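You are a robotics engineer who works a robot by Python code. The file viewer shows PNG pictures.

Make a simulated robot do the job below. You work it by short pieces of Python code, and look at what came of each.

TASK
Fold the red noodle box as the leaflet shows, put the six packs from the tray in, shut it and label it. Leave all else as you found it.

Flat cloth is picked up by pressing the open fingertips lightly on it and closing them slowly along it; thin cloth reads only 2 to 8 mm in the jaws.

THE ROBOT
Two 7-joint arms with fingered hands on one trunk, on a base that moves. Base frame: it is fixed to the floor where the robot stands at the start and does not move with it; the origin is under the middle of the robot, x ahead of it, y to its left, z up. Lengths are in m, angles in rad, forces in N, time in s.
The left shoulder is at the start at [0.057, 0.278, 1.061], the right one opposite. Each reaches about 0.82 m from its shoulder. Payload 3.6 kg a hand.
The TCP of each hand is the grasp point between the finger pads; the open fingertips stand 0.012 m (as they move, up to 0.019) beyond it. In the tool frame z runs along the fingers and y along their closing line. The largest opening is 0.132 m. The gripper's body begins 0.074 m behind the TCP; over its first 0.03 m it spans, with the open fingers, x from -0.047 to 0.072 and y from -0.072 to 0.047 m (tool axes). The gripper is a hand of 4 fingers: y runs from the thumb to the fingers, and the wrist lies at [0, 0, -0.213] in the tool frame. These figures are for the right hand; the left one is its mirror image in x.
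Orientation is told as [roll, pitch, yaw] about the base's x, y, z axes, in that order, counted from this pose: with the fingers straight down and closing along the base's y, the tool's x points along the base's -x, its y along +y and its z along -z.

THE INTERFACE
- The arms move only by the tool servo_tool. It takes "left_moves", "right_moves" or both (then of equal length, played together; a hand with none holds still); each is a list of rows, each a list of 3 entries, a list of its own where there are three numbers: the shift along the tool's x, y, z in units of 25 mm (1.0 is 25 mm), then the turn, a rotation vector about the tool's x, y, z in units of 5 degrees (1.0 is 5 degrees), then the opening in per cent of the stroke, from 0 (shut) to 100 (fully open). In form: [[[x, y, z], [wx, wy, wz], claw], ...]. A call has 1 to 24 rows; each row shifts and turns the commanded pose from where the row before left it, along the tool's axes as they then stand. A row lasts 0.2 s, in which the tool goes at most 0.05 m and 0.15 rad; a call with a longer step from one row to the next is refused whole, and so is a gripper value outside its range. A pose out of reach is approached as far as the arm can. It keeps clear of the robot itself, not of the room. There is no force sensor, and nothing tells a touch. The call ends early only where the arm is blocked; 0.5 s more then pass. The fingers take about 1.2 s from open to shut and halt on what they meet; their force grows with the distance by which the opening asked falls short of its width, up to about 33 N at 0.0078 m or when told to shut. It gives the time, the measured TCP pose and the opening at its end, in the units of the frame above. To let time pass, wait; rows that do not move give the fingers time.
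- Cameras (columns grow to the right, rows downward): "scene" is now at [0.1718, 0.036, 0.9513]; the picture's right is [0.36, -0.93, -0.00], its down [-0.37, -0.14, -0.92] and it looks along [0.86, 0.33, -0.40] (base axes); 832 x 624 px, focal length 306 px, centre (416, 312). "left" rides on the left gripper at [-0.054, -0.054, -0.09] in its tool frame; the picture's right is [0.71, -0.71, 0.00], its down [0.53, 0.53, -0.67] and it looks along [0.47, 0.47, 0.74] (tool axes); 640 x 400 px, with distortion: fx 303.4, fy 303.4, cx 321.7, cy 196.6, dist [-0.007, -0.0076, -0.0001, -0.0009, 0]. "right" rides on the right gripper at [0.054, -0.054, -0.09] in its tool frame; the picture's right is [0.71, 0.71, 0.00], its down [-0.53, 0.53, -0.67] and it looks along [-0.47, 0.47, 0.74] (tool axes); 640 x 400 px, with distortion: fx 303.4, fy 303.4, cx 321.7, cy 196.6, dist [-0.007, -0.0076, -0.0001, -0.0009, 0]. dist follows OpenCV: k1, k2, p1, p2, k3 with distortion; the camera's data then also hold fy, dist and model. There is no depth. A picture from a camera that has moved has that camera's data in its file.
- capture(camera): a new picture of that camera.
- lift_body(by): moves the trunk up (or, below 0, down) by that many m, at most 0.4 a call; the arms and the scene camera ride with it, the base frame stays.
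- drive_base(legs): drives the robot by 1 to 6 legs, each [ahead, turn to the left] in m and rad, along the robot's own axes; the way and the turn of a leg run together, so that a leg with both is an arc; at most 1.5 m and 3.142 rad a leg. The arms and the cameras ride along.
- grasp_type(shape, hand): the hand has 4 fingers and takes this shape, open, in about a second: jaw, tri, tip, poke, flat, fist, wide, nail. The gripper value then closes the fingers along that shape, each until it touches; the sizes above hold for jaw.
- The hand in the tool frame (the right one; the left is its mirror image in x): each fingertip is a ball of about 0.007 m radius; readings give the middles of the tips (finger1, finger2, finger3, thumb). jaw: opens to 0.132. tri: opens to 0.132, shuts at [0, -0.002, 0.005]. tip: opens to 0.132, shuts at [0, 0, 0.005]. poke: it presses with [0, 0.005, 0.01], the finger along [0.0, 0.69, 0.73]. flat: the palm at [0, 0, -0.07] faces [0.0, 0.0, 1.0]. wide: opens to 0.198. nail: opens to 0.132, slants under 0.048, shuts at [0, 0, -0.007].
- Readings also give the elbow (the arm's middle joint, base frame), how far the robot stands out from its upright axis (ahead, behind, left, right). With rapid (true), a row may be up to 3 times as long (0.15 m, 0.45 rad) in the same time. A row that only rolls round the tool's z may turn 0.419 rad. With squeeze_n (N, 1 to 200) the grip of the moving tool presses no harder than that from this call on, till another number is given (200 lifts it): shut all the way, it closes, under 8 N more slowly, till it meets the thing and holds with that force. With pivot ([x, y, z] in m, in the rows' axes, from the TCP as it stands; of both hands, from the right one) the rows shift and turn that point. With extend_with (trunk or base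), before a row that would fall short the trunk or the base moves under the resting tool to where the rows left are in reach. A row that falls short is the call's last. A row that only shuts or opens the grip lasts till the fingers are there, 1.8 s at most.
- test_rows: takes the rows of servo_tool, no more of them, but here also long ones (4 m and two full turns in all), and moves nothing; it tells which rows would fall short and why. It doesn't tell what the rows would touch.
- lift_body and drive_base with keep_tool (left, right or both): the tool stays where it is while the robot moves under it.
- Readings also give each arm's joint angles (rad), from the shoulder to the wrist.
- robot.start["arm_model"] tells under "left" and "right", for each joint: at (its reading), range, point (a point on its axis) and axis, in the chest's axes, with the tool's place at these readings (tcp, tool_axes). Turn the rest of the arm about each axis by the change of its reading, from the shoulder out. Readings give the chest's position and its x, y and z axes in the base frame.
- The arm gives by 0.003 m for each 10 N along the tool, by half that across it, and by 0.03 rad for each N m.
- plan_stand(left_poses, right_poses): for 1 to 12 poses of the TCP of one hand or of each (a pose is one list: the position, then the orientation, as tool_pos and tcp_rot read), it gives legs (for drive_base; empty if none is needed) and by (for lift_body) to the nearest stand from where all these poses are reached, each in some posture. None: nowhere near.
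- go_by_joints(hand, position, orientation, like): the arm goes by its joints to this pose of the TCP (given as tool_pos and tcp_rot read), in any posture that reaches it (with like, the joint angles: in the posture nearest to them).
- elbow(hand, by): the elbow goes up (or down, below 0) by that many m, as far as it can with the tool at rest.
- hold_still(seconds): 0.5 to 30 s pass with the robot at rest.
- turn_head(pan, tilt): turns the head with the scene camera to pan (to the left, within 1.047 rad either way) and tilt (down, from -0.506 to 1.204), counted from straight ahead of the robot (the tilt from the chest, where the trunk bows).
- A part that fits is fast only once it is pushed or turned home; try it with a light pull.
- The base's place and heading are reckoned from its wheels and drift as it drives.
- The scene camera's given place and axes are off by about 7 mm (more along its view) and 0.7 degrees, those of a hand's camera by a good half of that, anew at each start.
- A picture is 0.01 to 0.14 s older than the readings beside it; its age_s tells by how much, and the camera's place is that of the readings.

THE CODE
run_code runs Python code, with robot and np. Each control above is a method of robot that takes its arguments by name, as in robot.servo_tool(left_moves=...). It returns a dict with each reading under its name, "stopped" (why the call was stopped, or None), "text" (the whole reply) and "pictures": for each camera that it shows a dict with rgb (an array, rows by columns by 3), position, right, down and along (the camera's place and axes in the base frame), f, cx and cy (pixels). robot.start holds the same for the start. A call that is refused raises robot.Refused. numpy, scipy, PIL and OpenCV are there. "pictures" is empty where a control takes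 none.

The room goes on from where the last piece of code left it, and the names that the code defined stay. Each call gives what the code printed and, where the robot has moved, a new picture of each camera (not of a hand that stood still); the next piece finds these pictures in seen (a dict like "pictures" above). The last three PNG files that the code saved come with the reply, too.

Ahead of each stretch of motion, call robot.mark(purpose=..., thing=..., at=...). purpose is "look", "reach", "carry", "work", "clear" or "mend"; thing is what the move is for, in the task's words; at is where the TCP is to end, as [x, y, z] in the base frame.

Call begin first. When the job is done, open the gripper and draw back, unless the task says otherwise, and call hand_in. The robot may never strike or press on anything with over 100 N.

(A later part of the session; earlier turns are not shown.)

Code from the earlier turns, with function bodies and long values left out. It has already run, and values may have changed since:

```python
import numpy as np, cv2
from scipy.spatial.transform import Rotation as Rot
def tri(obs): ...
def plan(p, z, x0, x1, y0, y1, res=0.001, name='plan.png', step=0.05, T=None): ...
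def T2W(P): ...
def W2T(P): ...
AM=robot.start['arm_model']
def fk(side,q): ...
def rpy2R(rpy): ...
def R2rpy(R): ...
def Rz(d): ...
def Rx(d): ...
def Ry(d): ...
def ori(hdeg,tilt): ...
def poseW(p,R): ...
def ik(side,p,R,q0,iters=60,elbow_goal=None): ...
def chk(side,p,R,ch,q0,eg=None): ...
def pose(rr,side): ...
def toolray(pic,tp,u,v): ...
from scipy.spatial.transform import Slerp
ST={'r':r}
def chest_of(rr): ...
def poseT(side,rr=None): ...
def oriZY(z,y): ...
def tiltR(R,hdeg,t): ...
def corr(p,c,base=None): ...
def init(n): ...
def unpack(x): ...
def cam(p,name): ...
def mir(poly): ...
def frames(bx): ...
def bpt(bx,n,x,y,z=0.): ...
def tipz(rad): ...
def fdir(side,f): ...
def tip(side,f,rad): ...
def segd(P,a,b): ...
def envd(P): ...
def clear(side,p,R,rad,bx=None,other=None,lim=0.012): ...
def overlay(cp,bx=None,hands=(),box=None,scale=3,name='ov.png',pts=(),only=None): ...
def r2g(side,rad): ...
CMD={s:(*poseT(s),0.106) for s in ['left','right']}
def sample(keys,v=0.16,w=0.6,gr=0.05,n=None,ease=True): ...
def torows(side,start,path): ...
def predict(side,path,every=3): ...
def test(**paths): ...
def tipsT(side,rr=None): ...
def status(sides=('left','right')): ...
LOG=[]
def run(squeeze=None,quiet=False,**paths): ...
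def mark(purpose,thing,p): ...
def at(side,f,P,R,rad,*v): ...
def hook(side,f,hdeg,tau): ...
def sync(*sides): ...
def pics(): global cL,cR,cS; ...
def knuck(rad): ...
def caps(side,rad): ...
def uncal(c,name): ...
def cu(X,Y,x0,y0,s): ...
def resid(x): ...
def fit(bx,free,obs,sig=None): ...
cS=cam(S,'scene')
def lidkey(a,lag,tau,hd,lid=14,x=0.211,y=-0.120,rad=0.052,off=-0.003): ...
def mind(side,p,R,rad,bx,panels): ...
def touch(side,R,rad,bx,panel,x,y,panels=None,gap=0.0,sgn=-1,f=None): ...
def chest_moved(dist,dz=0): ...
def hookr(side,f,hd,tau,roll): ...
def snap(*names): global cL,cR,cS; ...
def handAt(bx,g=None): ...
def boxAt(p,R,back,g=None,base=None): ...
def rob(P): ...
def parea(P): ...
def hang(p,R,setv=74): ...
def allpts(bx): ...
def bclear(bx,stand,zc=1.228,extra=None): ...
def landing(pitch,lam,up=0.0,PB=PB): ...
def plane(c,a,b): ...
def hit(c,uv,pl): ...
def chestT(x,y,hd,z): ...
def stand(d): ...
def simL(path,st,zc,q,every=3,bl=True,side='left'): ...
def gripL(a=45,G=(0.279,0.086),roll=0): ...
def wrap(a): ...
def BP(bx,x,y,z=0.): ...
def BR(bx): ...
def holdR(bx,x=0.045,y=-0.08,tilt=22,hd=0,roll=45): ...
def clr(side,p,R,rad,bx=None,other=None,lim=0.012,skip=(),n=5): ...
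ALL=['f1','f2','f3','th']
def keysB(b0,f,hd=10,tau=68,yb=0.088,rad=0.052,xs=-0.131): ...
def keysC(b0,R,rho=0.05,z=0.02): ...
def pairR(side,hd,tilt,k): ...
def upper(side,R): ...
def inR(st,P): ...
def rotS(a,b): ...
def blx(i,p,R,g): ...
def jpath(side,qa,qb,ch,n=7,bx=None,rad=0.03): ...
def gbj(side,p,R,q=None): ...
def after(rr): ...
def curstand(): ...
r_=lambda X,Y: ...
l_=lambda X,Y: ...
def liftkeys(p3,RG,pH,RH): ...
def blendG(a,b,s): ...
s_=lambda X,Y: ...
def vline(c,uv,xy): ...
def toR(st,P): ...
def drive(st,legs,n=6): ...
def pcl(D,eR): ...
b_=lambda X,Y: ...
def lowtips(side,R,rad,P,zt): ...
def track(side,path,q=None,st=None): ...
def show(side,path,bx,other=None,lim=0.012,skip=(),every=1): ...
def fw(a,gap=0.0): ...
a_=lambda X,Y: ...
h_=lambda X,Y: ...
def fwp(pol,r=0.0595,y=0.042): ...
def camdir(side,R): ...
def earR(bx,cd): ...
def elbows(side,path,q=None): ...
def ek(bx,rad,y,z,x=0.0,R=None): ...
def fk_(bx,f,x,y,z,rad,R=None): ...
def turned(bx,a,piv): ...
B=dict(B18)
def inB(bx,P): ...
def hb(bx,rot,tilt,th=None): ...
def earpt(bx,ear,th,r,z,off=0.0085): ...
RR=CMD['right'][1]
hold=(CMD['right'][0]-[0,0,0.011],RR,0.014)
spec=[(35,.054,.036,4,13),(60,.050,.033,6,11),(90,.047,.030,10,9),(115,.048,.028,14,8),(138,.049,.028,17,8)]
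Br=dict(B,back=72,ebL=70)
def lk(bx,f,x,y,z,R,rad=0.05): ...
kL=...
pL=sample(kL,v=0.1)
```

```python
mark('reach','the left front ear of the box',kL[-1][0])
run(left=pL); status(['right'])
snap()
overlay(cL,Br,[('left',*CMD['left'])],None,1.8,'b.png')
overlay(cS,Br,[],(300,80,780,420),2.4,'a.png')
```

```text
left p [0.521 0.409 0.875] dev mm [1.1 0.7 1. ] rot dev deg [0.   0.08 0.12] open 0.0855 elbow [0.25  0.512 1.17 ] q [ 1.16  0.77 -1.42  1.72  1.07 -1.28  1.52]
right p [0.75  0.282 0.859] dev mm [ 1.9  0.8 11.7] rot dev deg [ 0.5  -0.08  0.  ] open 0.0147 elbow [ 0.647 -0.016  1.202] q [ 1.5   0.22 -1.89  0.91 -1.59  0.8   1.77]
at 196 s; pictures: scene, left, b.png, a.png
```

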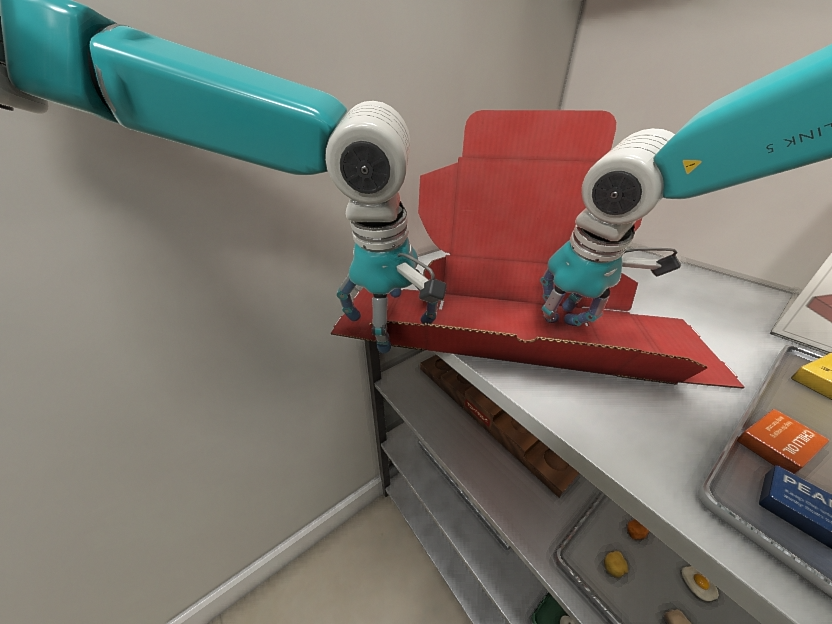

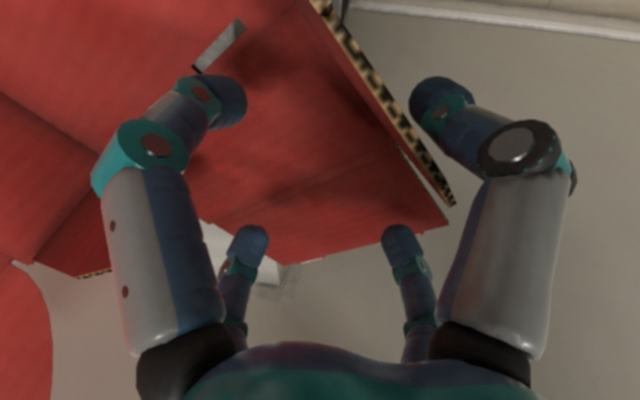

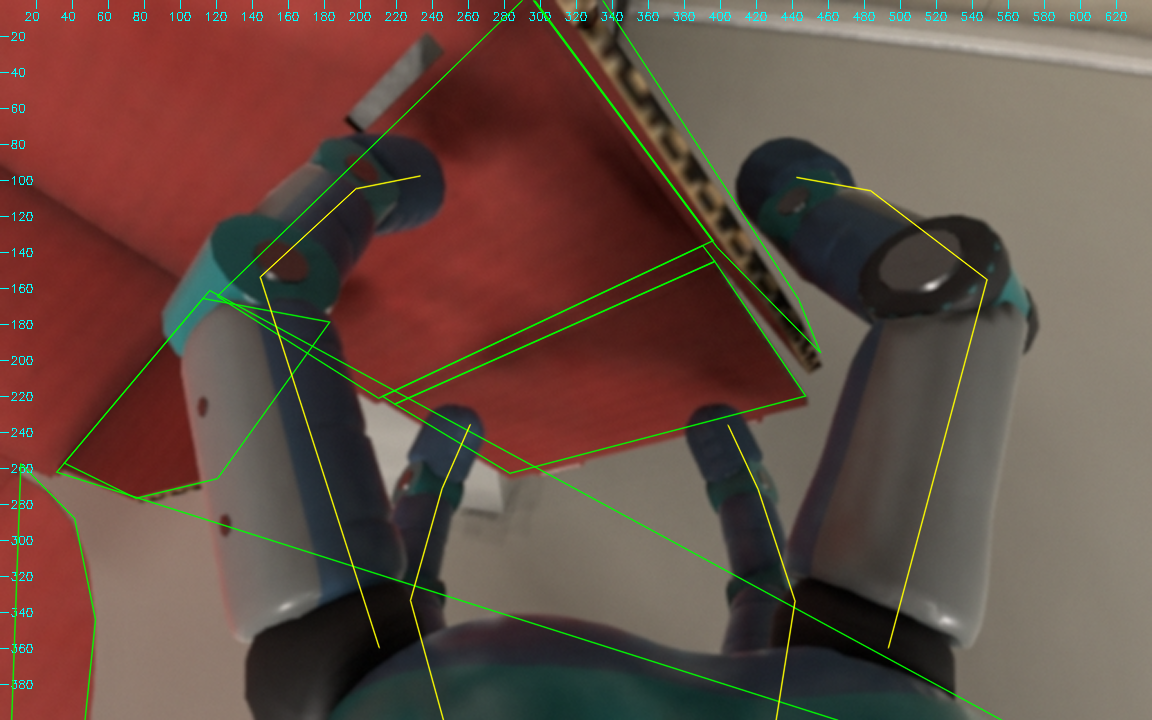

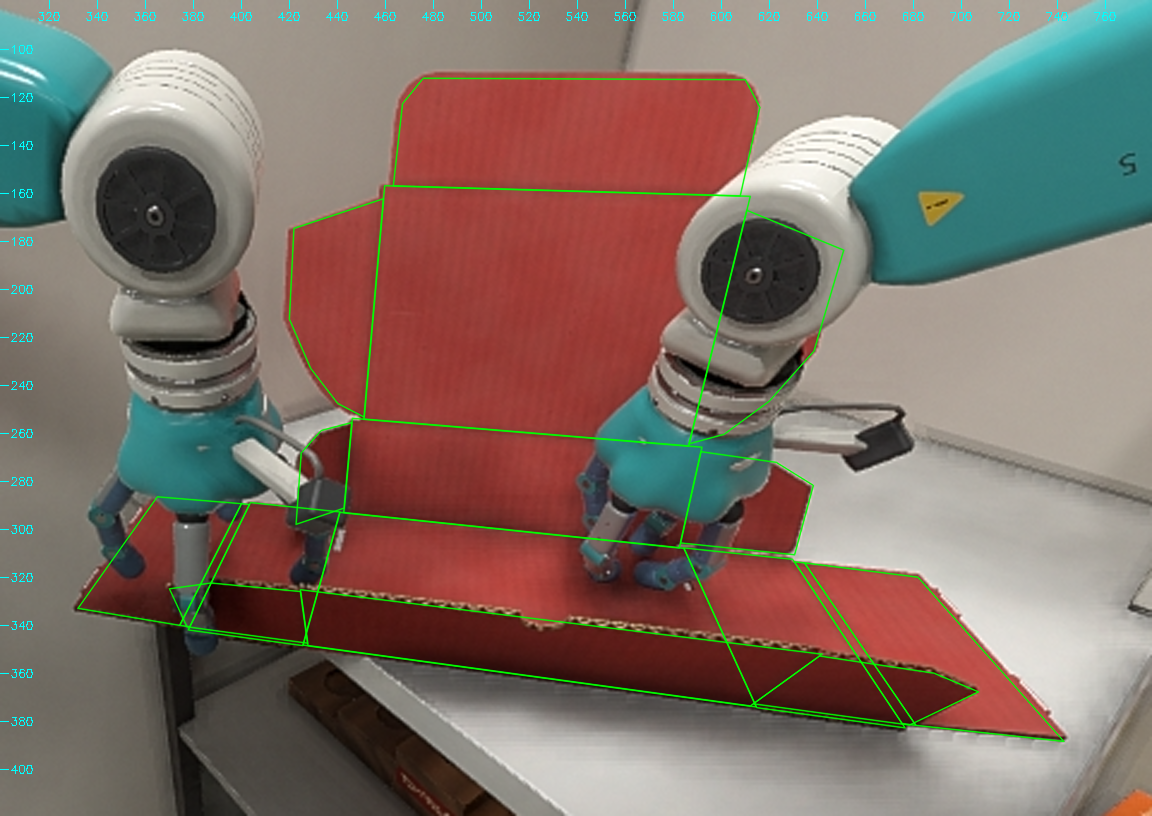

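```python
Br=dict(B,back=73,ebL=71)
spec=[(0,.052,.018,8,12,0),(30,.052,.019,14,8,-20),(60,.051,.021,22,6,-60),(90,.050,.025,32,8,-100),(115,.050,.030,40,11,-125),(138,.050,.034,44,13,-135)]
kL=[CMD['left']]+[at('left','th',earpt(B,'efL',th,r,z),hb(B,rot,tl,hd),0.05) for th,r,z,rot,tl,hd in spec]
for k,s in zip(kL[1:],spec):
    print(s[0],inB(B,np.array([k[0]+k[1]@tip('left',f,.05) for f in ALL])).round(3).tolist(),clr('left',*k,dict(Br,efL=s[0],front=84),('right',*CMD['right']),lim=0.012,skip=('table',)))
pL=sample(kL,v=0.055); show('left',pL,Br,('right',*CMD['right']),lim=0.008,skip=('table','efL','front')); track('left',pL); print(test(left=pL))
```

```text
0 [[-0.031, 0.125, 0.03], [0.01, 0.182, 0.039], [-0.045, 0.224, 0.027], [-0.086, 0.168, 0.018]] tht/efL:-1 tht/oL:10
30 [[0.001, 0.129, 0.029], [0.037, 0.19, 0.031], [-0.023, 0.226, 0.021], [-0.059, 0.165, 0.019]] tht/efL:-1 f1t/ebL:7 tht/oL:9 f3t/iL:11
60 [[0.027, 0.121, 0.027], [0.055, 0.186, 0.022], [-0.01, 0.214, 0.017], [-0.038, 0.149, 0.021]] tht/efL:-2 f1t/ebL:3 f3t/iL:7 tht/oL:11
90 [[0.041, 0.108, 0.026], [0.057, 0.177, 0.016], [-0.012, 0.193, 0.015], [-0.028, 0.124, 0.025]] tht/efL:-3 f3t/iL:5 f3t/sL:5 f2t/oL:6 f1p/ebL:10
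115 [[0.041, 0.096, 0.023], [0.046, 0.165, 0.012], [-0.024, 0.172, 0.018], [-0.029, 0.102, 0.03]] tht/efL:-3 f2t/oL:2
138 [[0.032, 0.082, 0.023], [0.032, 0.152, 0.012], [-0.038, 0.154, 0.023], [-0.038, 0.084, 0.034]] tht/efL:-2 f2t/oL:2 f2t/ebL:10
  4 [0.552 0.44  0.871] f1t/ebL:6
  5 [0.562 0.444 0.869] f1t/ebL:3
  6 [0.572 0.446 0.868] f1t/ebL:3 f3t/iL:7
  7 [0.582 0.443 0.867] f3t/iL:6 f1t/ebL:6
  8 [0.59  0.436 0.866] f3t/sL:5 f2t/oL:6 f3t/iL:6
  9 [0.594 0.427 0.867] f2t/oL:3
  10 [0.596 0.417 0.867] f2t/oL:1
  11 [0.597 0.407 0.868] f2t/oL:2
  12 [0.597 0.402 0.869] f2t/oL:2
left rows 13 elbow y 0.449..0.512 z min 1.14 margin 0.65 (joint 6 row 12) err 0.0002 q end [ 1.19  0.45 -1.22  0.92  1.56 -1.35  1.54] max dq 0.10
every row is in reach
left fingertips at the last pose, as now bent (base frame): [[0.719, 0.244, 0.864], [0.686, 0.305, 0.852], [0.625, 0.274, 0.864], [0.657, 0.213, 0.875]]
at 196 s; pictures: scene
```

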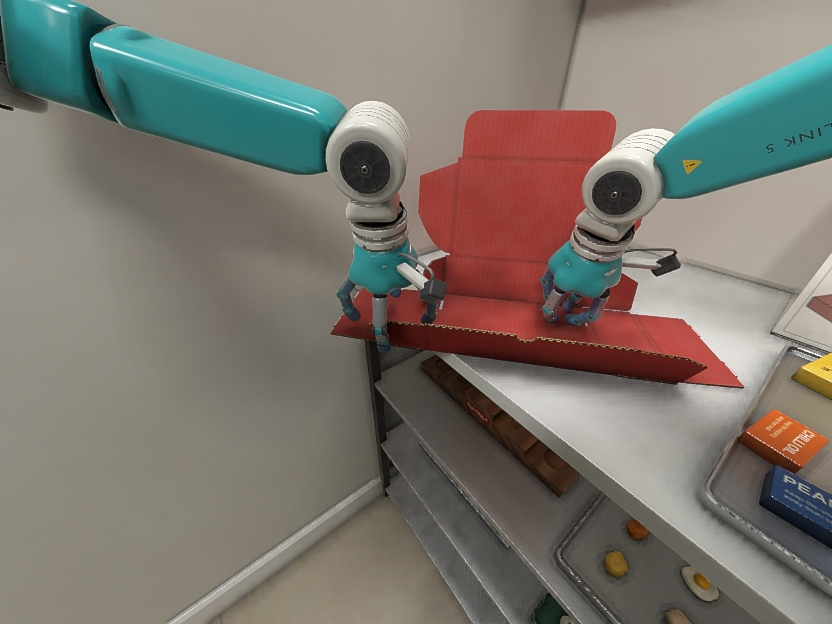

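```python
spec=[(0,.052,.018,7,12,0),(30,.052,.019,10,8,-20),(60,.051,.021,17,6,-60),(90,.050,.026,29,8,-100),(115,.050,.031,39,11,-125),(138,.050,.036,44,13,-135)]
kL=[CMD['left']]+[at('left','th',earpt(B,'efL',th,r,z),hb(B,rot,tl,hd),0.05) for th,r,z,rot,tl,hd in spec]
pL=sample(kL,v=0.055)
mark('work','fold the left front ear of the box in',kL[-1][0])
run(left=pL); status(['right'])
snap()
overlay(cL,dict(Br,efL=135),[('left',*CMD['left'])],None,1.8,'b.png')
overlay(cS,dict(Br,efL=135),[],(300,80,780,420),2.4,'a.png')
```

```text
left p [0.599 0.401 0.871] dev mm [ 1.2 -1.   0.5] rot dev deg [ 0.21 -0.14  0.08] open 0.0855 elbow [0.321 0.451 1.145] q [ 1.19  0.46 -1.23  0.94  1.56 -1.35  1.55]
right p [0.749 0.281 0.859] dev mm [ 0.8 -0.1 11.3] rot dev deg [ 0.16 -0.01 -0.04] open 0.0143 elbow [ 0.645 -0.016  1.199] q [ 1.49  0.22 -1.89  0.9  -1.59  0.8   1.77]
at 199 s; pictures: scene, left, b.png, a.png
```

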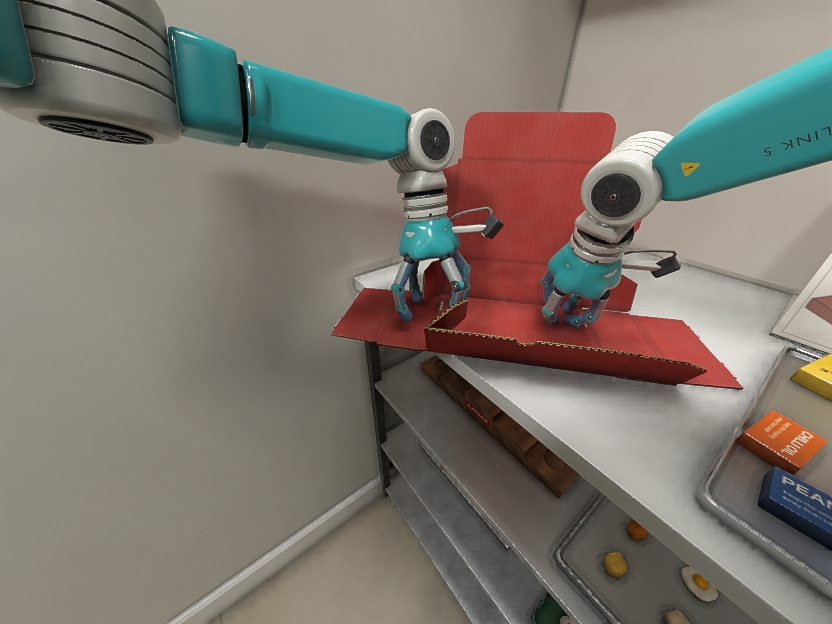

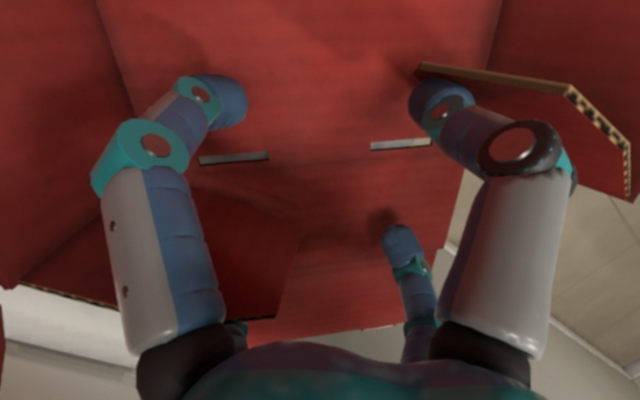

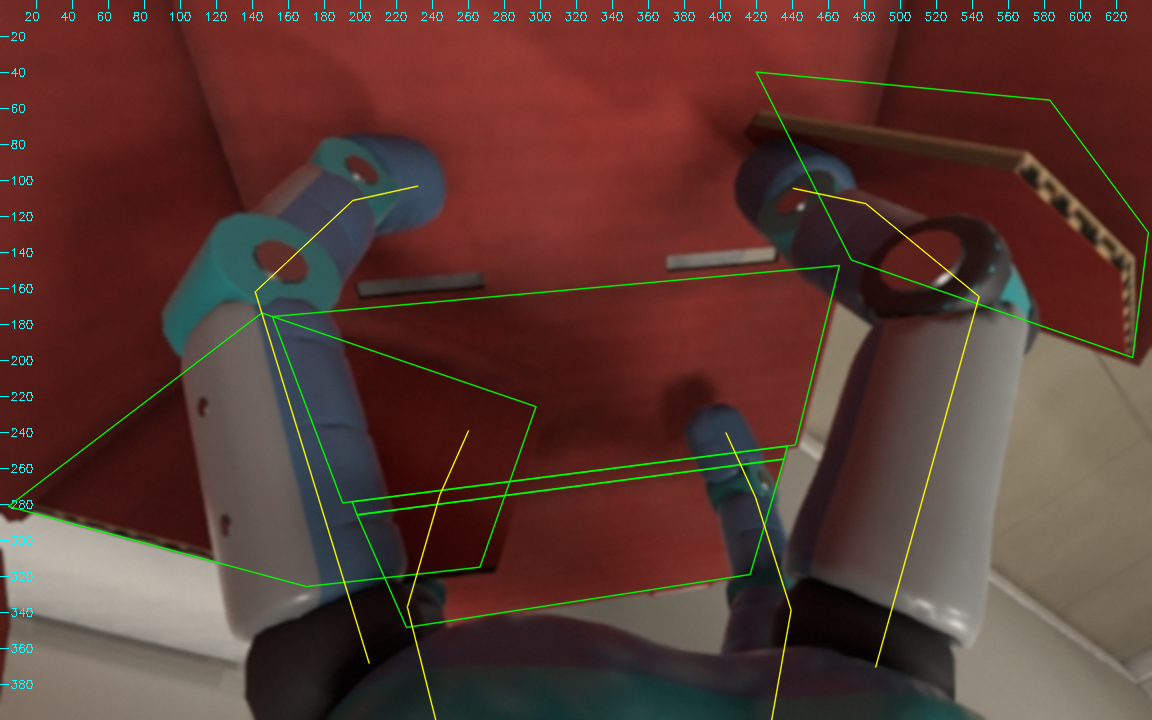

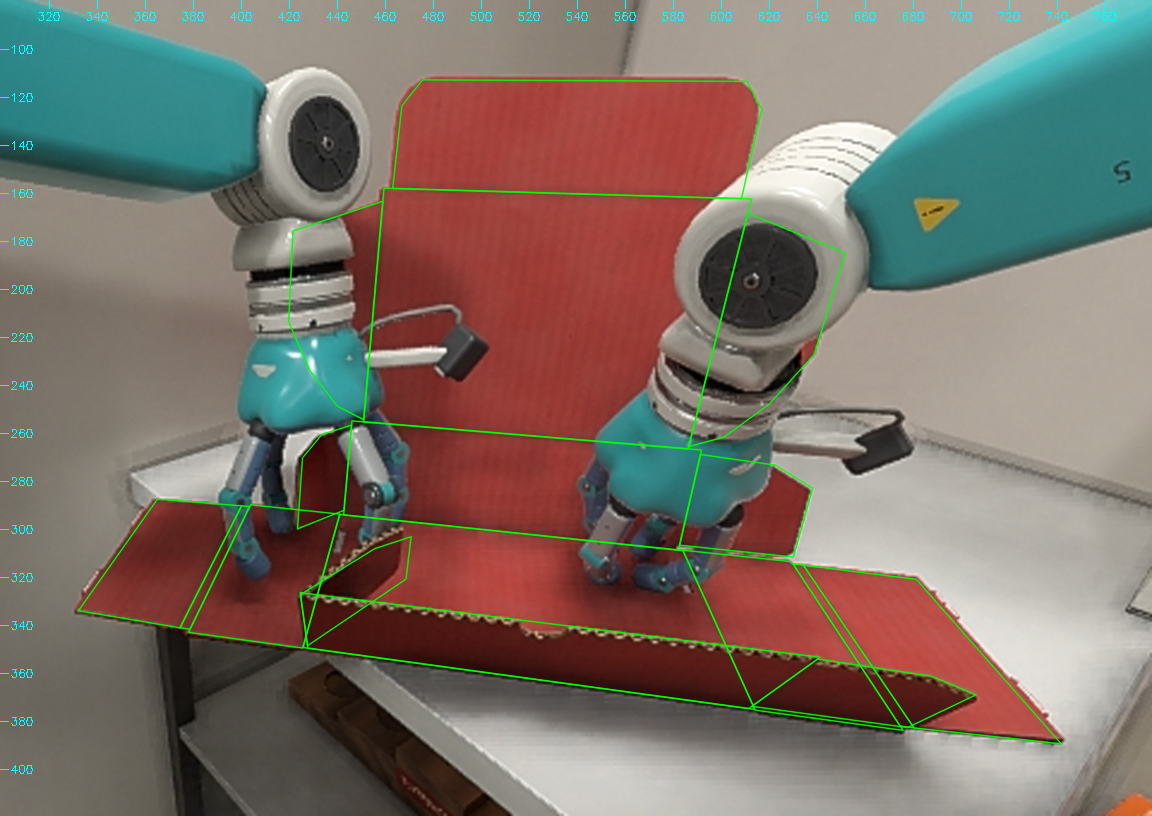

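```python
B20=fit(dict(Br,efL=125,front=63),['front','efL'],[(cL,{('efL',-0.08,0.187):(420,67),('efL',-0.127,0.187):(568,89)})])
Br=dict(Br,efL=64,front=64)
UPP=['th','f1']
def wR(hd,tilt,k=3): return pairR('left',hd,tilt,k)
for k in range(4): R=wR(B['yaw']-90,0,k); print(k,(BR(B).T@camdir('left',R)).round(2),[f for f in ALL if (BR(B).T@R@fdir('left',f))[1]<0])
```

```text
{'x': 0.6774, 'y': 0.314, 'yaw': 41.1661, 'back': 73, 'lid': 4.5, 'front': 62.5714, 'ebL': 71, 'efL': 127.3356} res [-12.2  -3.4   0.5   0.6]
0 [-0.  1.  0.] ['f2', 'f3']
1 [1. 0. 0.] ['f3', 'th']
2 [ 0. -1.  0.] ['f1', 'th']
3 [-1. -0.  0.] ['f1', 'f2']
at 199 s; pictures: none, as the robot has not moved
```

```python
def wR(hd,tilt,k=2): return pairR('left',hd,tilt,k)
def wing(bx,al,r,xb,hd,tilt,rad,gap=0.0,k=2,**kw):
    b=dict(bx,oL=al,**kw); return touch('left',wR(hd,tilt,k),rad,b,'iL',xb,0.1187+r,panels=['iL','sL','oL'],gap=gap,f=UPP)
specA=[(0,.108,-.048,-5,62),(15,.108,-.045,-8,60),(35,.11,-.038,-15,55),(60,.114,-.022,-28,48),(82,.118,-.008,-42,43)]
kA=[wing(Br,al,r,xb,hd,tl,0.045) for al,r,xb,hd,tl in specA]
for k,s in zip(kA,specA):
    print(s[0],k[0].round(3),inB(B,np.array([k[0]+k[1]@tip('left',f,k[2]) for f in ALL])).round(3).tolist(),clr('left',*k,dict(Br,oL=s[0]),('right',*CMD['right']),lim=0.02))
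k0=kA[0]
up=(CMD['left'][0]+BR(B)@[-0.005,0.02,0.0]+[0,0,0.065],wR(-45,10),0.05)
kin=[CMD['left'],(CMD['left'][0]+BR(B)@[0,0.012,0.0]+[0,0,0.025],CMD['left'][1],0.05),up,(np.array([.50,.44,.925]),wR(-25,32),0.048),(np.array([.43,.455,.86]),wR(-10,52),0.045),(k0[0]+[-.075,0,-.012],k0[1],0.045),(k0[0]+[-.03,0,-.012],k0[1],0.045),(k0[0]+[0,0,-.006],k0[1],0.045)]
pin=sample(kin,v=0.14); show('left',pin,Br,('right',*CMD['right']),lim=0.012); q=track('left',pin); print(elbows('left',pin)); print(test(left=pin))
pA=sample([kin[-1]]+kA,v=0.06); track('left',pA,q); print(elbows('left',pA,q))
```

```text
0 [0.473 0.455 0.792] [[-0.025, 0.249, -0.024], [-0.046, 0.27, -0.08], [-0.092, 0.226, -0.08], [-0.071, 0.205, -0.024]] f1m/iL:0 tht/sL:11 tht/oL:15
15 [0.473 0.46  0.821] [[-0.021, 0.25, 0.005], [-0.042, 0.274, -0.05], [-0.09, 0.232, -0.05], [-0.069, 0.208, 0.005]] tht/iL:0 tht/sL:11 tht/oL:17
35 [0.479 0.465 0.857] [[-0.012, 0.243, 0.039], [-0.032, 0.274, -0.013], [-0.085, 0.238, -0.013], [-0.064, 0.208, 0.039]] tht/iL:0 tht/sL:19
60 [0.51  0.459 0.908] [[0.008, 0.207, 0.087], [-0.007, 0.247, 0.04], [-0.067, 0.224, 0.04], [-0.052, 0.184, 0.087]] tht/iL:0 wristb/wall:33
82 [0.554 0.439 0.938] [[0.024, 0.152, 0.115], [0.018, 0.199, 0.072], [-0.045, 0.191, 0.072], [-0.04, 0.145, 0.115]] tht/iL:0 wristb/wall:29
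  0 [0.593 0.407 0.883] f3t/efL:8
  1 [0.587 0.412 0.907] f3t/efL:11
  17 [0.473 0.455 0.786] f1m/iL:5
left rows 18 elbow y 0.459..0.549 z min 1.03 margin 0.50 (joint 7 row 11) err 0.0001 q end [ 0.24  0.89 -0.89  1.6   0.71 -0.04  2.45] max dq 0.22
[0.459 0.478 0.498 0.514 0.528 0.54  0.546 0.549 0.546 0.539 0.526 0.509 0.492 0.477 0.47  0.471 0.472 0.473]
every row is in reach
left fingertips at the last pose, as now bent (base frame): [[0.592, 0.365, 0.813], [0.561, 0.376, 0.752], [0.54, 0.309, 0.752], [0.571, 0.299, 0.813]]
left rows 17 elbow y 0.474..0.557 z min 1.03 margin 0.03 (joint 7 row 12) err 0.0872 q end [ 1.84  0.72 -2.54  1.53  0.93  0.59  2.97] max dq 0.22
[0.474 0.483 0.495 0.508 0.524 0.538 0.549 0.556 0.557 0.555 0.548 0.54  0.527 0.51  0.497 0.485 0.478]
at 199 s; pictures: scene
```

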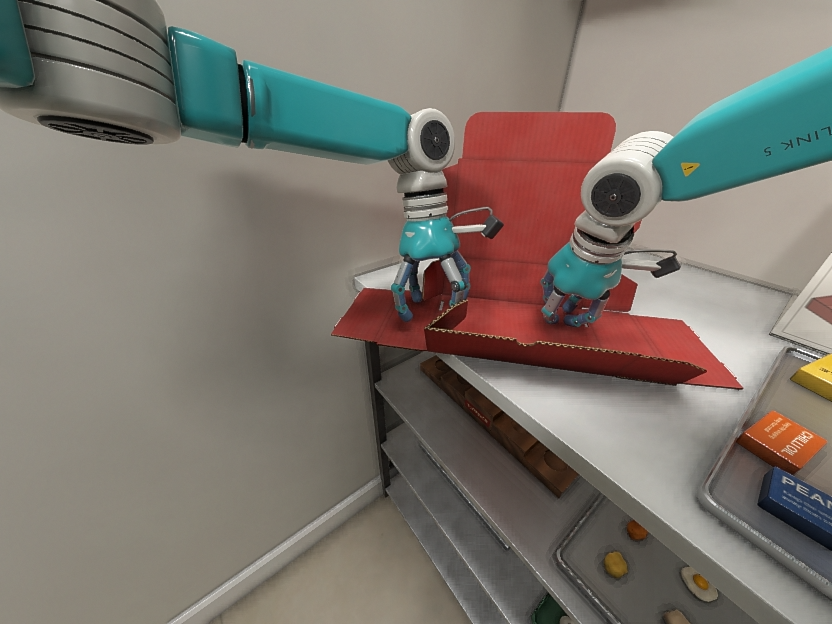

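```python
def qelb(side,p,R,q,dz,st=None):
    "posture with the elbow dz higher, the tool at rest"
    ch=chest_of(ST['r']) if st is None else chestT(*st); q,e,el,d=chk(side,p,R,ch,q); z=el[2]+dz
    for i in range(40):
        if abs(el[2]-z)<0.002: break
        q,e,el,d=chk(side,p,R,ch,q,eg=el+[0,0,np.clip(z-el[2],-.02,.02)])
    return q,el
def trk(side,path,q):
    ch=chest_of(ST['r']); rng=np.array(AM[side]['range']); out=[]
    for p,R,g in path:
        q,e,el,d=chk(side,p,R,ch,q); out.append(np.r_[el,min((q-rng[:,0]).min(),(rng[:,1]-q).min()),e,q])
    return np.array(out)
def phaseB(bx,phi,d,xb,hd,tilt,rad,k=2,o=92,gap=0.):
    b=dict(bx,oL=o,sL=phi/2,iL=phi/2); return touch('left',wR(hd,tilt,k),rad,b,'iL',xb,0.193+d,panels=['iL'],gap=gap,f=upper_k[k])
upper_k={2:['f1','th'],3:['f1','f2'],1:['f3','th'],0:['f2','f3']}
def wing(bx,al,r,xb,hd,tilt,rad,gap=0.0,k=2,**kw):
    b=dict(bx,oL=al,**kw); return touch('left',wR(hd,tilt,k),rad,b,'iL',xb,0.1187+r,panels=['iL','sL','oL'],gap=gap,f=upper_k[k])
q0=np.array(ST['r']['left_joint angles'])
for k in (2,3):
  for name,specA in {'a':[(0,.108,-.05,5,58),(15,.108,-.047,2,56),(35,.11,-.04,-6,50),(60,.114,-.024,-20,42),(82,.118,-.008,-36,36)],'b':[(0,.108,-.05,-5,62),(15,.108,-.047,-8,60),(35,.11,-.04,-15,55),(60,.114,-.024,-28,48),(82,.118,-.008,-42,43)]}.items():
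    kA=[wing(Br,al,r,xb,hd,tl,0.045,k=k) for al,r,xb,hd,tl in specA]; k0=kA[0]
    kB=[phaseB(Br,ph,d,-.005,hd,tl,rad,k) for ph,d,hd,tl,rad in [(30,.05,-46,35,.045),(60,.048,-49,31,.045),(90,.045,-49,26,.045),(135,.045,-49,8,.04)]]
    Rm=lambda s:Slerp([0,1],Rot.from_matrix([CMD['left'][1],k0[1]]))(s).as_matrix()
    kin=[CMD['left'],(CMD['left'][0]+BR(B)@[0,0.012,0.0]+[0,0,0.025],CMD['left'][1],0.05),(CMD['left'][0]+BR(B)@[-0.005,0.02,0.0]+[0,0,0.065],Rm(.1),.05),(np.array([.50,.42,.935]),Rm(.55),0.048),(np.array([.43,.44,.86]),Rm(.9),0.045),(k0[0]+[-.075,0,-.012],k0[1],0.045),(k0[0]+[0,0,-.006],k0[1],0.045)]
    path=sample(kin,v=0.14); n1=len(path); path+=sample([kin[-1]]+kA+kB,v=0.08)
    for dz in (0,-0.06,0.06,0.12):
        q,el=qelb('left',*CMD['left'][:2],q0,dz); T=trk('left',path,q)
        print(k,name,dz,'elbow y in %.3f lift %.3f'%(T[:n1,1].max(),T[n1:,1].max()),'zmin %.2f'%T[:,2].min(),'margin %.2f err %.3f'%(T[:,3].min(),T[:,4].max()),'q6',T[:,10].min().round(2),T[:,10].max().round(2),'maxdq %.2f'%np.abs(np.diff(T[:,5:],axis=0)).max(),T[-1,5:].round(2))
```

```text
2 a 0 elbow y in 0.548 lift 0.558 zmin 1.00 margin 0.04 err 0.000 q6 -1.38 -0.23 maxdq 0.29 [ 1.53  0.48 -1.73  1.14  1.87 -1.04  1.79]
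2 a -0.06 elbow y in 0.464 lift 0.475 zmin 0.94 margin 0.27 err 0.000 q6 -1.74 -0.5 maxdq 0.17 [ 1.04  0.3  -0.74  1.13  0.98 -1.62  1.7 ]
2 a 0.06 elbow y in 0.557 lift 0.558 zmin 1.00 margin 0.03 err 0.000 q6 -1.11 -0.23 maxdq 0.43 [ 1.54  0.48 -1.75  1.14  1.88 -1.03  1.79]
2 a 0.12 elbow y in 0.556 lift 0.554 zmin 1.14 margin 0.03 err 0.000 q6 -0.9 0.85 maxdq 0.19 [ 1.73  0.4  -2.13  1.13  2.3  -0.83  1.64]
2 b 0 elbow y in 0.547 lift 0.558 zmin 1.03 margin 0.03 err 0.373 q6 -1.38 0.64 maxdq 0.29 [ 2.26 -0.03 -2.54  1.53  1.09  0.64  2.97]
2 b -0.06 elbow y in 0.464 lift 0.473 zmin 0.94 margin 0.27 err 0.000 q6 -1.73 -0.63 maxdq 0.17 [ 1.05  0.3  -0.76  1.13  1.   -1.61  1.71]
2 b 0.06 elbow y in 0.560 lift 0.558 zmin 1.03 margin 0.03 err 0.373 q6 -1.11 0.64 maxdq 0.42 [ 2.26 -0.03 -2.54  1.53  1.09  0.64  2.97]
2 b 0.12 elbow y in 0.559 lift 0.556 zmin 1.08 margin 0.03 err 0.000 q6 -1.04 0.41 maxdq 0.32 [ 1.53  0.48 -1.73  1.14  1.86 -1.04  1.79]
3 a 0 elbow y in 0.552 lift 0.558 zmin 1.05 margin 0.03 err 0.000 q6 -1.38 0.69 maxdq 0.29 [ 1.89  0.23 -2.54  1.12 -0.21  0.69  2.88]
3 a -0.06 elbow y in 0.488 lift 0.553 zmin 0.99 margin 0.27 err 0.000 q6 -1.74 -0.24 maxdq 0.24 [ 1.37  0.48 -1.44  1.14  1.6  -1.21  0.25]
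3 a 0.06 elbow y in 0.558 lift 0.557 zmin 1.11 margin 0.04 err 0.000 q6 -1.11 0.71 maxdq 0.35 [ 1.86  0.27 -2.45  1.13 -0.35  0.71  2.96]
3 a 0.12 elbow y in 0.540 lift 0.541 zmin 1.17 margin 0.03 err 0.123 q6 -0.9 1.08 maxdq 0.61 [ 1.89  0.23 -2.54  1.12 -0.21  0.69  2.88]
3 b 0 elbow y in 0.552 lift 0.557 zmin 1.03 margin 0.03 err 0.000 q6 -1.38 0.69 maxdq 0.24 [ 1.89  0.23 -2.54  1.12 -0.21  0.69  2.88]
3 b -0.06 elbow y in 0.487 lift 0.557 zmin 1.03 margin 0.03 err 0.000 q6 -1.73 0.69 maxdq 0.39 [ 1.89  0.23 -2.54  1.12 -0.21  0.69  2.88]
3 b 0.06 elbow y in 0.558 lift 0.557 zmin 1.02 margin 0.03 err 0.000 q6 -1.11 0.71 maxdq 0.35 [ 1.86  0.27 -2.44  1.13 -0.36  0.71  2.97]
3 b 0.12 elbow y in 0.550 lift 0.543 zmin 1.16 margin 0.03 err 0.069 q6 -0.9 0.96 maxdq 0.47 [ 1.89  0.23 -2.54  1.12 -0.21  0.69  2.88]
at 199 s; pictures: none, as the robot has not moved
```

```python
specA=[(0,.11,-.05,-5,68),(15,.11,-.047,-9,65),(35,.112,-.04,-17,58),(60,.116,-.024,-30,50),(82,.119,-.008,-43,44)]
kA=[wing(Br,al,r,xb,hd,tl,0.045) for al,r,xb,hd,tl in specA]; k0=kA[0]
kB=[phaseB(Br,ph,d,-.005,hd,tl,rad) for ph,d,hd,tl,rad in [(30,.052,-47,38,.045),(60,.05,-49,32,.045),(90,.045,-49,26,.045),(135,.045,-49,8,.04)]]
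Rm=lambda s:Slerp([0,1],Rot.from_matrix([CMD['left'][1],k0[1]]))(s).as_matrix()
c0=CMD['left'][0]
kin=[CMD['left'],(c0+BR(B)@[0,0.012,0.0]+[0,0,0.025],CMD['left'][1],0.05),(c0+BR(B)@[-0.005,0.022,0.0]+[0,0,0.066],Rm(.1),.05),(np.array([.505,.43,.925]),Rm(.5),0.048),(np.array([.432,.445,.865]),Rm(.85),0.045),(k0[0]+[-.068,0,-.008],k0[1],0.045),(k0[0]+[-.03,0,-.011],k0[1],0.045),(k0[0]+[0,0,-.006],k0[1],0.045)]
pin=sample(kin,v=0.15); show('left',pin,Br,('right',*CMD['right']),lim=0.012)
q,el=qelb('left',*CMD['left'][:2],q0,-0.05); print(q.round(2),el.round(3))
path=pin+sample([kin[-1]]+kA+kB,v=0.08); T=trk('left',path,q); print(T[::3].round(2))
for k,s in zip(kA,specA): print(s[0],k[0].round(3),inB(B,np.array([k[0]+k[1]@tip('left',f,k[2]) for f in ALL])).round(3).tolist(),clr('left',*k,dict(Br,oL=s[0]),('right',*CMD['right']),lim=0.02))
for k,ph in zip(kB,(30,60,90,135)): print(ph,k[0].round(3),inB(B,np.array([k[0]+k[1]@tip('left',f,k[2]) for f in ALL])).round(3).tolist(),clr('left',*k,dict(Br,oL=92,sL=ph/2,iL=ph/2,efL=92,ebL=92,front=85,back=87),('right',*CMD['right']),lim=0.02))
```

```text
0 [0.593 0.408 0.884] f3t/efL:8
  1 [0.586 0.413 0.912] f3t/efL:12
  16 [0.473 0.455 0.787] f1t/iL:5
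[ 1.02  0.34 -0.76  0.92  1.13 -1.58  1.49] [0.312 0.427 1.097]
[[ 0.31  0.44  1.1   0.39  0.    1.02  0.37 -0.75  0.97  1.14 -1.62  1.51]
 [ 0.24  0.48  1.08  0.42  0.    0.84  0.56 -0.59  1.43  1.18 -1.58  1.74]
 [ 0.12  0.48  1.03  0.69  0.    0.47  0.71 -0.4   1.81  1.14 -1.32  1.87]
 [ 0.01  0.43  0.99  0.55  0.    0.04  0.71 -0.23  1.96  1.12 -0.93  1.78]
 [-0.04  0.36  0.97  0.78  0.   -0.19  0.59 -0.2   1.74  1.49 -0.56  1.22]
 [ 0.01  0.35  0.95  0.87  0.   -0.08  0.47 -0.24  1.54  1.59 -0.5   1.06]
 [ 0.02  0.38  0.96  0.9   0.   -0.02  0.54 -0.28  1.61  1.46 -0.51  1.28]
 [ 0.03  0.43  0.99  0.8   0.    0.1   0.7  -0.31  1.71  1.37 -0.73  1.53]
 [ 0.07  0.47  1.02  0.82  0.    0.3   0.77 -0.36  1.7   1.41 -0.95  1.58]
 [ 0.13  0.49  1.05  0.86  0.    0.53  0.75 -0.45  1.58  1.47 -1.14  1.53]
 [ 0.19  0.49  1.07  0.75  0.    0.71  0.68 -0.54  1.47  1.45 -1.26  1.52]
 [ 0.24  0.48  1.08  0.69  0.    0.86  0.58 -0.67  1.37  1.35 -1.32  1.58]
 [ 0.29  0.46  1.1   0.58  0.    1.    0.47 -0.83  1.25  1.2  -1.43  1.7 ]]
0 [0.473 0.455 0.793] [[-0.027, 0.251, -0.02], [-0.044, 0.268, -0.079], [-0.089, 0.224, -0.079], [-0.073, 0.207, -0.02]] f1t/iL:0 tht/sL:12 tht/oL:16
15 [0.473 0.459 0.823] [[-0.023, 0.251, 0.009], [-0.04, 0.271, -0.049], [-0.089, 0.23, -0.049], [-0.071, 0.21, 0.009]] tht/iL:0 tht/sL:12 tht/oL:17
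35 [0.479 0.464 0.859] [[-0.013, 0.242, 0.043], [-0.031, 0.271, -0.011], [-0.085, 0.237, -0.011], [-0.067, 0.209, 0.043]] tht/iL:0 tht/sL:19 wristb/wall:50
60 [0.51  0.457 0.91 ] [[0.006, 0.205, 0.09], [-0.007, 0.244, 0.041], [-0.067, 0.224, 0.041], [-0.054, 0.185, 0.09]] tht/iL:0 wristb/wall:26
82 [0.554 0.438 0.938] [[0.024, 0.152, 0.116], [0.019, 0.197, 0.072], [-0.044, 0.191, 0.072], [-0.04, 0.145, 0.116]] tht/iL:0 wristb/wall:25
30 [0.591 0.403 0.949] [[0.027, 0.097, 0.124], [0.025, 0.147, 0.084], [-0.038, 0.145, 0.084], [-0.037, 0.095, 0.124]] tht/iL:0
60 [0.606 0.388 0.934] [[0.027, 0.073, 0.106], [0.027, 0.127, 0.072], [-0.037, 0.128, 0.072], [-0.037, 0.074, 0.106]] f1t/iL:0 f2t/oL:2 f2t/sL:2 f3t/efL:4 f2t/ebL:6
90 [0.61  0.384 0.912] [[0.027, 0.066, 0.081], [0.027, 0.124, 0.053], [-0.037, 0.124, 0.053], [-0.037, 0.067, 0.081]] f2t/oL:-3 f3t/efL:-0 f2t/ebL:-0 f1t/iL:0 f2t/sL:6
135 [0.629 0.362 0.918] [[0.023, 0.039, 0.076], [0.023, 0.095, 0.068], [-0.033, 0.095, 0.068], [-0.033, 0.039, 0.076]] f3t/iL:0 f3t/sL:2 cam-wristb/other:5 f3t/efL:7 f3t/oL:8
at 199 s; pictures: none, as the robot has not moved
```

```python
mark('reach','the left side wall of the box',kin[-1][0])
rr=robot.elbow(hand='left',by=-0.05); ST['r']=rr; LOG.append(rr); print(rr['stopped']); status(['left'])
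print(elbows('left',pin)); print(test(left=pin))
if W2T(rr['left_elbow'])[1]<0.44 and elbows('left',pin).max()<0.51:
    run(left=pin); status(['right'])
    snap()
    overlay(cL,Br,[('left',*CMD['left'])],None,1.8,'b.png')
    overlay(cS,Br,[],(300,80,780,420),2.4,'a.png')
```

```text
None
left p [0.597 0.404 0.87 ] dev mm [-0.1  1.6 -0.9] rot dev deg [ 0.21 -0.14  0.08] open 0.086 elbow [0.312 0.428 1.098] q [ 1.02  0.34 -0.76  0.93  1.13 -1.58  1.49]
[0.435 0.452 0.468 0.478 0.484 0.484 0.48  0.469 0.45  0.426 0.399 0.379 0.361 0.339 0.344 0.353 0.358]
every row is in reach
left fingertips at the last pose, as now bent (base frame): [[0.589, 0.366, 0.817], [0.564, 0.375, 0.752], [0.543, 0.308, 0.753], [0.568, 0.299, 0.818]]
left p [0.474 0.454 0.787] dev mm [ 1.4 -0.7 -0. ] rot dev deg [0.08 0.04 0.2 ] open 0.076 elbow [0.026 0.352 0.948] q [-0.04  0.44 -0.23  1.53  1.52 -0.5   1.12]
right p [0.749 0.28  0.858] dev mm [ 0.6 -1.4 10.6] rot dev deg [ 0.21 -0.18 -0.14] open 0.014 elbow [ 0.646 -0.013  1.201] q [ 1.49  0.22 -1.89  0.91 -1.59  0.8   1.77]
at 204 s; pictures: scene, left, b.png, a.png
```

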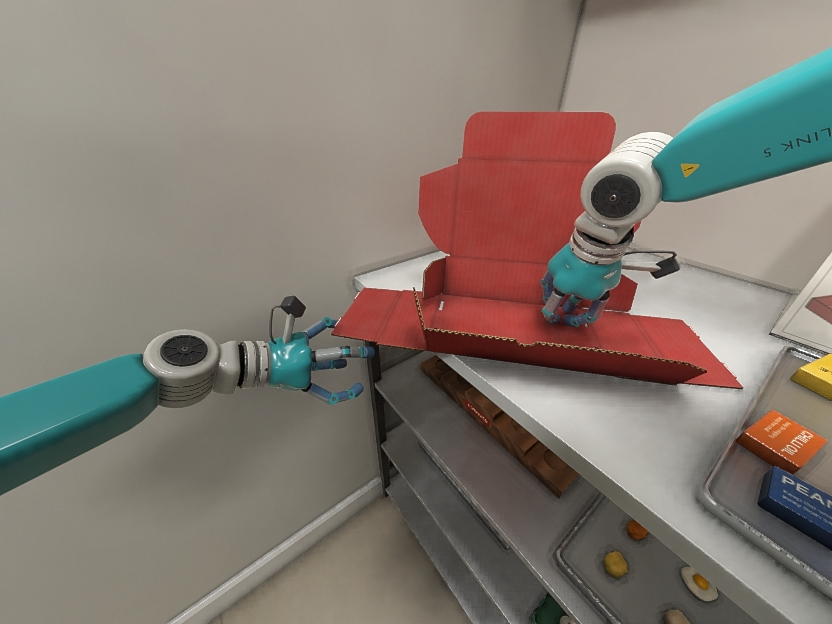

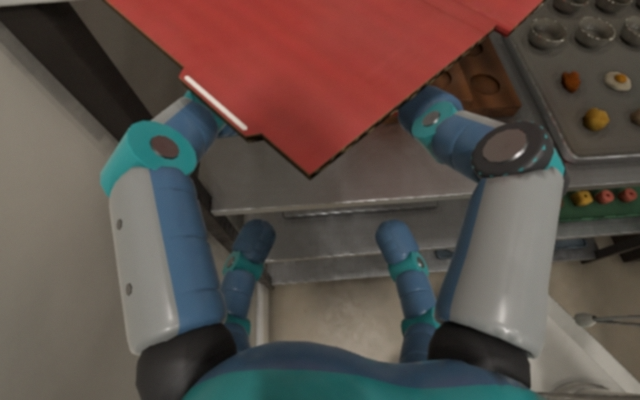

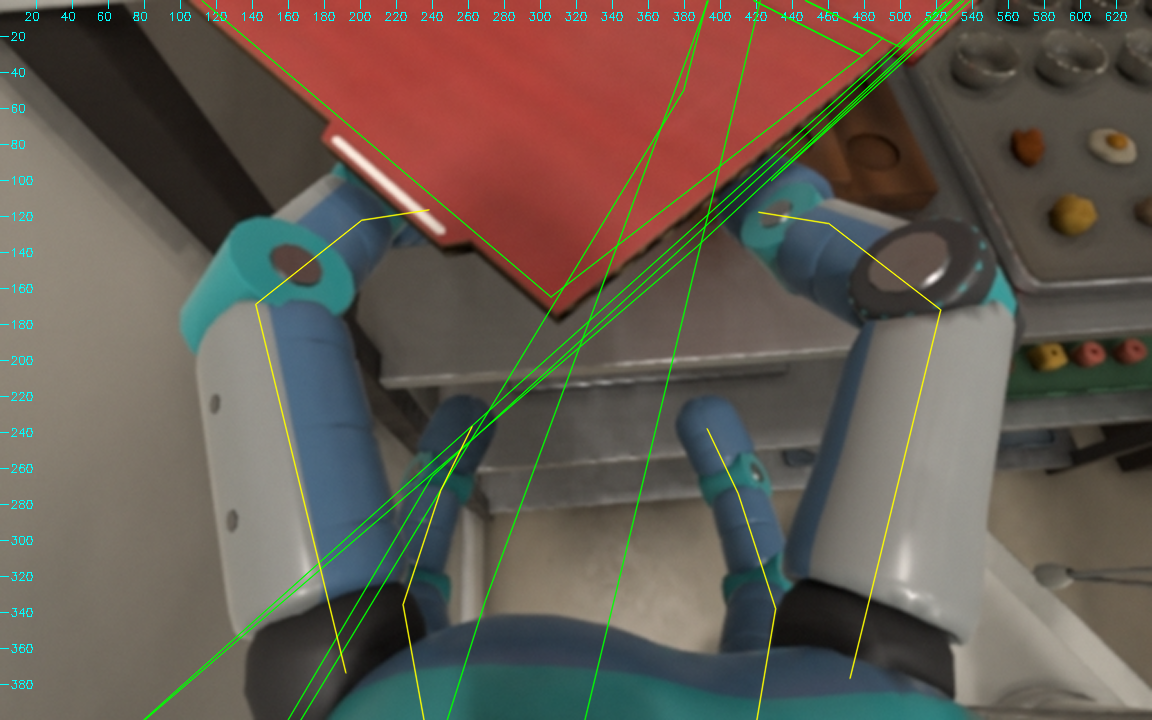

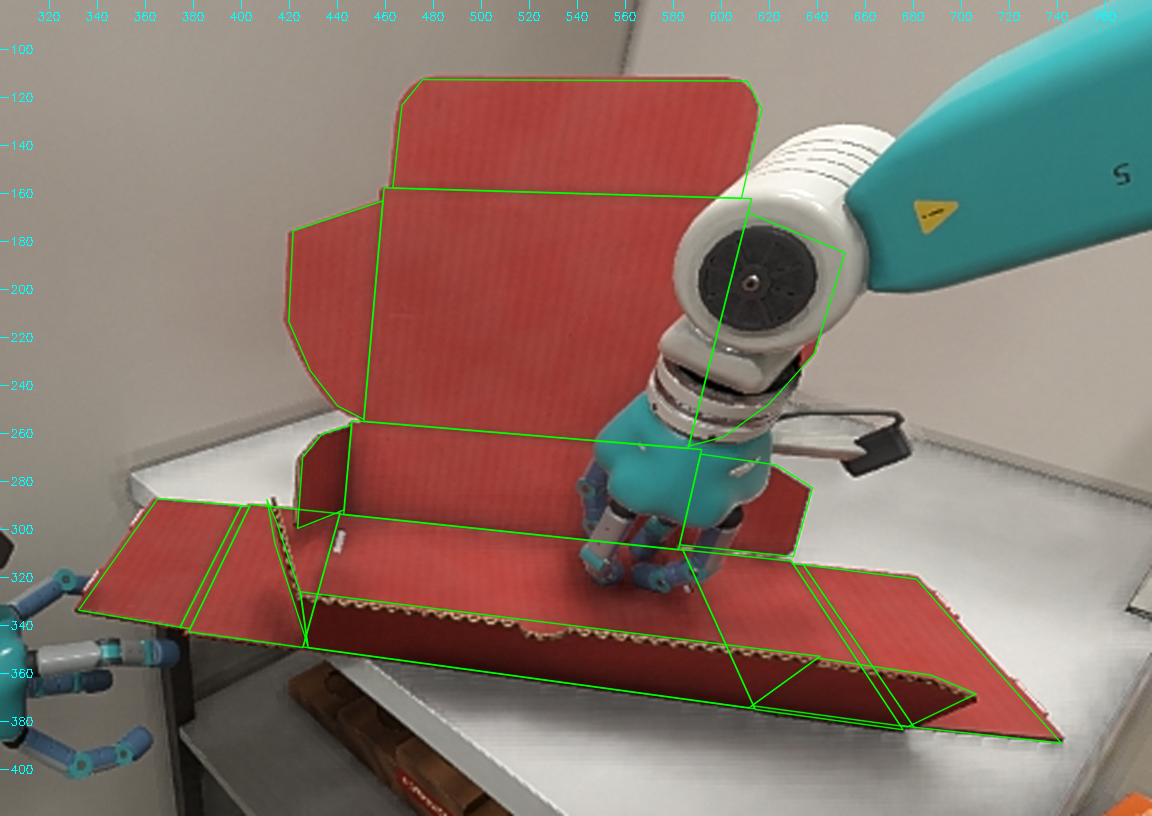

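```python
Br=dict(Br,efL=65)
specA=[(12,.102,-.038,-8,68),(35,.104,-.028,-17,61),(60,.111,-.018,-30,52),(82,.117,-.008,-43,45)]
kA=[wing(Br,al,r,xb,hd,tl,0.045) for al,r,xb,hd,tl in specA]
for k,s in zip(kA,specA): print(s[0],k[0].round(3),inB(B,np.array([k[0]+k[1]@tip('left',f,k[2]) for f in ALL])).round(3).tolist(),clr('left',*k,dict(Br,oL=s[0]),('right',*CMD['right']),lim=0.025))
pA=sample([CMD['left']]+kA[:3],v=0.08); track('left',pA)
mark('work','fold the left side wall of the box up',kA[2][0])
run(left=pA); status(['right'])
snap()
b=dict(Br,oL=60)
overlay(cL,b,[('left',*CMD['left'])],None,1.8,'b.png')
overlay(cS,b,[],(280,80,760,420),2.4,'a.png')
```

```text
12 [0.485 0.46  0.81 ] [[-0.014, 0.244, -0.003], [-0.03, 0.262, -0.062], [-0.078, 0.221, -0.062], [-0.062, 0.203, -0.003]] tht/iL:0 tht/sL:8 tht/oL:13
35 [0.492 0.467 0.852] [[-0.001, 0.237, 0.036], [-0.017, 0.263, -0.019], [-0.071, 0.23, -0.019], [-0.055, 0.203, 0.036]] thm/iL:0 tht/sL:15 tht/oL:19 wristb/wall:45
60 [0.517 0.458 0.905] [[0.012, 0.202, 0.086], [-0.001, 0.239, 0.036], [-0.061, 0.219, 0.036], [-0.048, 0.182, 0.086]] tht/iL:0 wristb/wall:23 tht/sL:24
82 [0.555 0.438 0.936] [[0.024, 0.151, 0.114], [0.019, 0.196, 0.069], [-0.044, 0.189, 0.069], [-0.04, 0.145, 0.114]] tht/iL:0 wristb/wall:24
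left rows 10 elbow y 0.358..0.474 z min 0.95 margin 0.86 (joint 2 row 0) err 0.0001 q end [ 0.36  0.73 -0.36  1.63  1.45 -1.01  1.52] max dq 0.08
left p [0.517 0.459 0.906] dev mm [-0.5  0.7  1.3] rot dev deg [0.02 0.01 0.43] open 0.0754 elbow [0.091 0.474 1.02 ] q [ 0.36  0.73 -0.35  1.63  1.44 -1.02  1.52]
right p [0.749 0.282 0.858] dev mm [1.  0.5 9.9] rot dev deg [ 0.32 -0.13 -0.07] open 0.0139 elbow [ 0.646 -0.013  1.201] q [ 1.49  0.22 -1.89  0.9  -1.59  0.79  1.77]
at 206 s; pictures: scene, left, b.png, a.png
```

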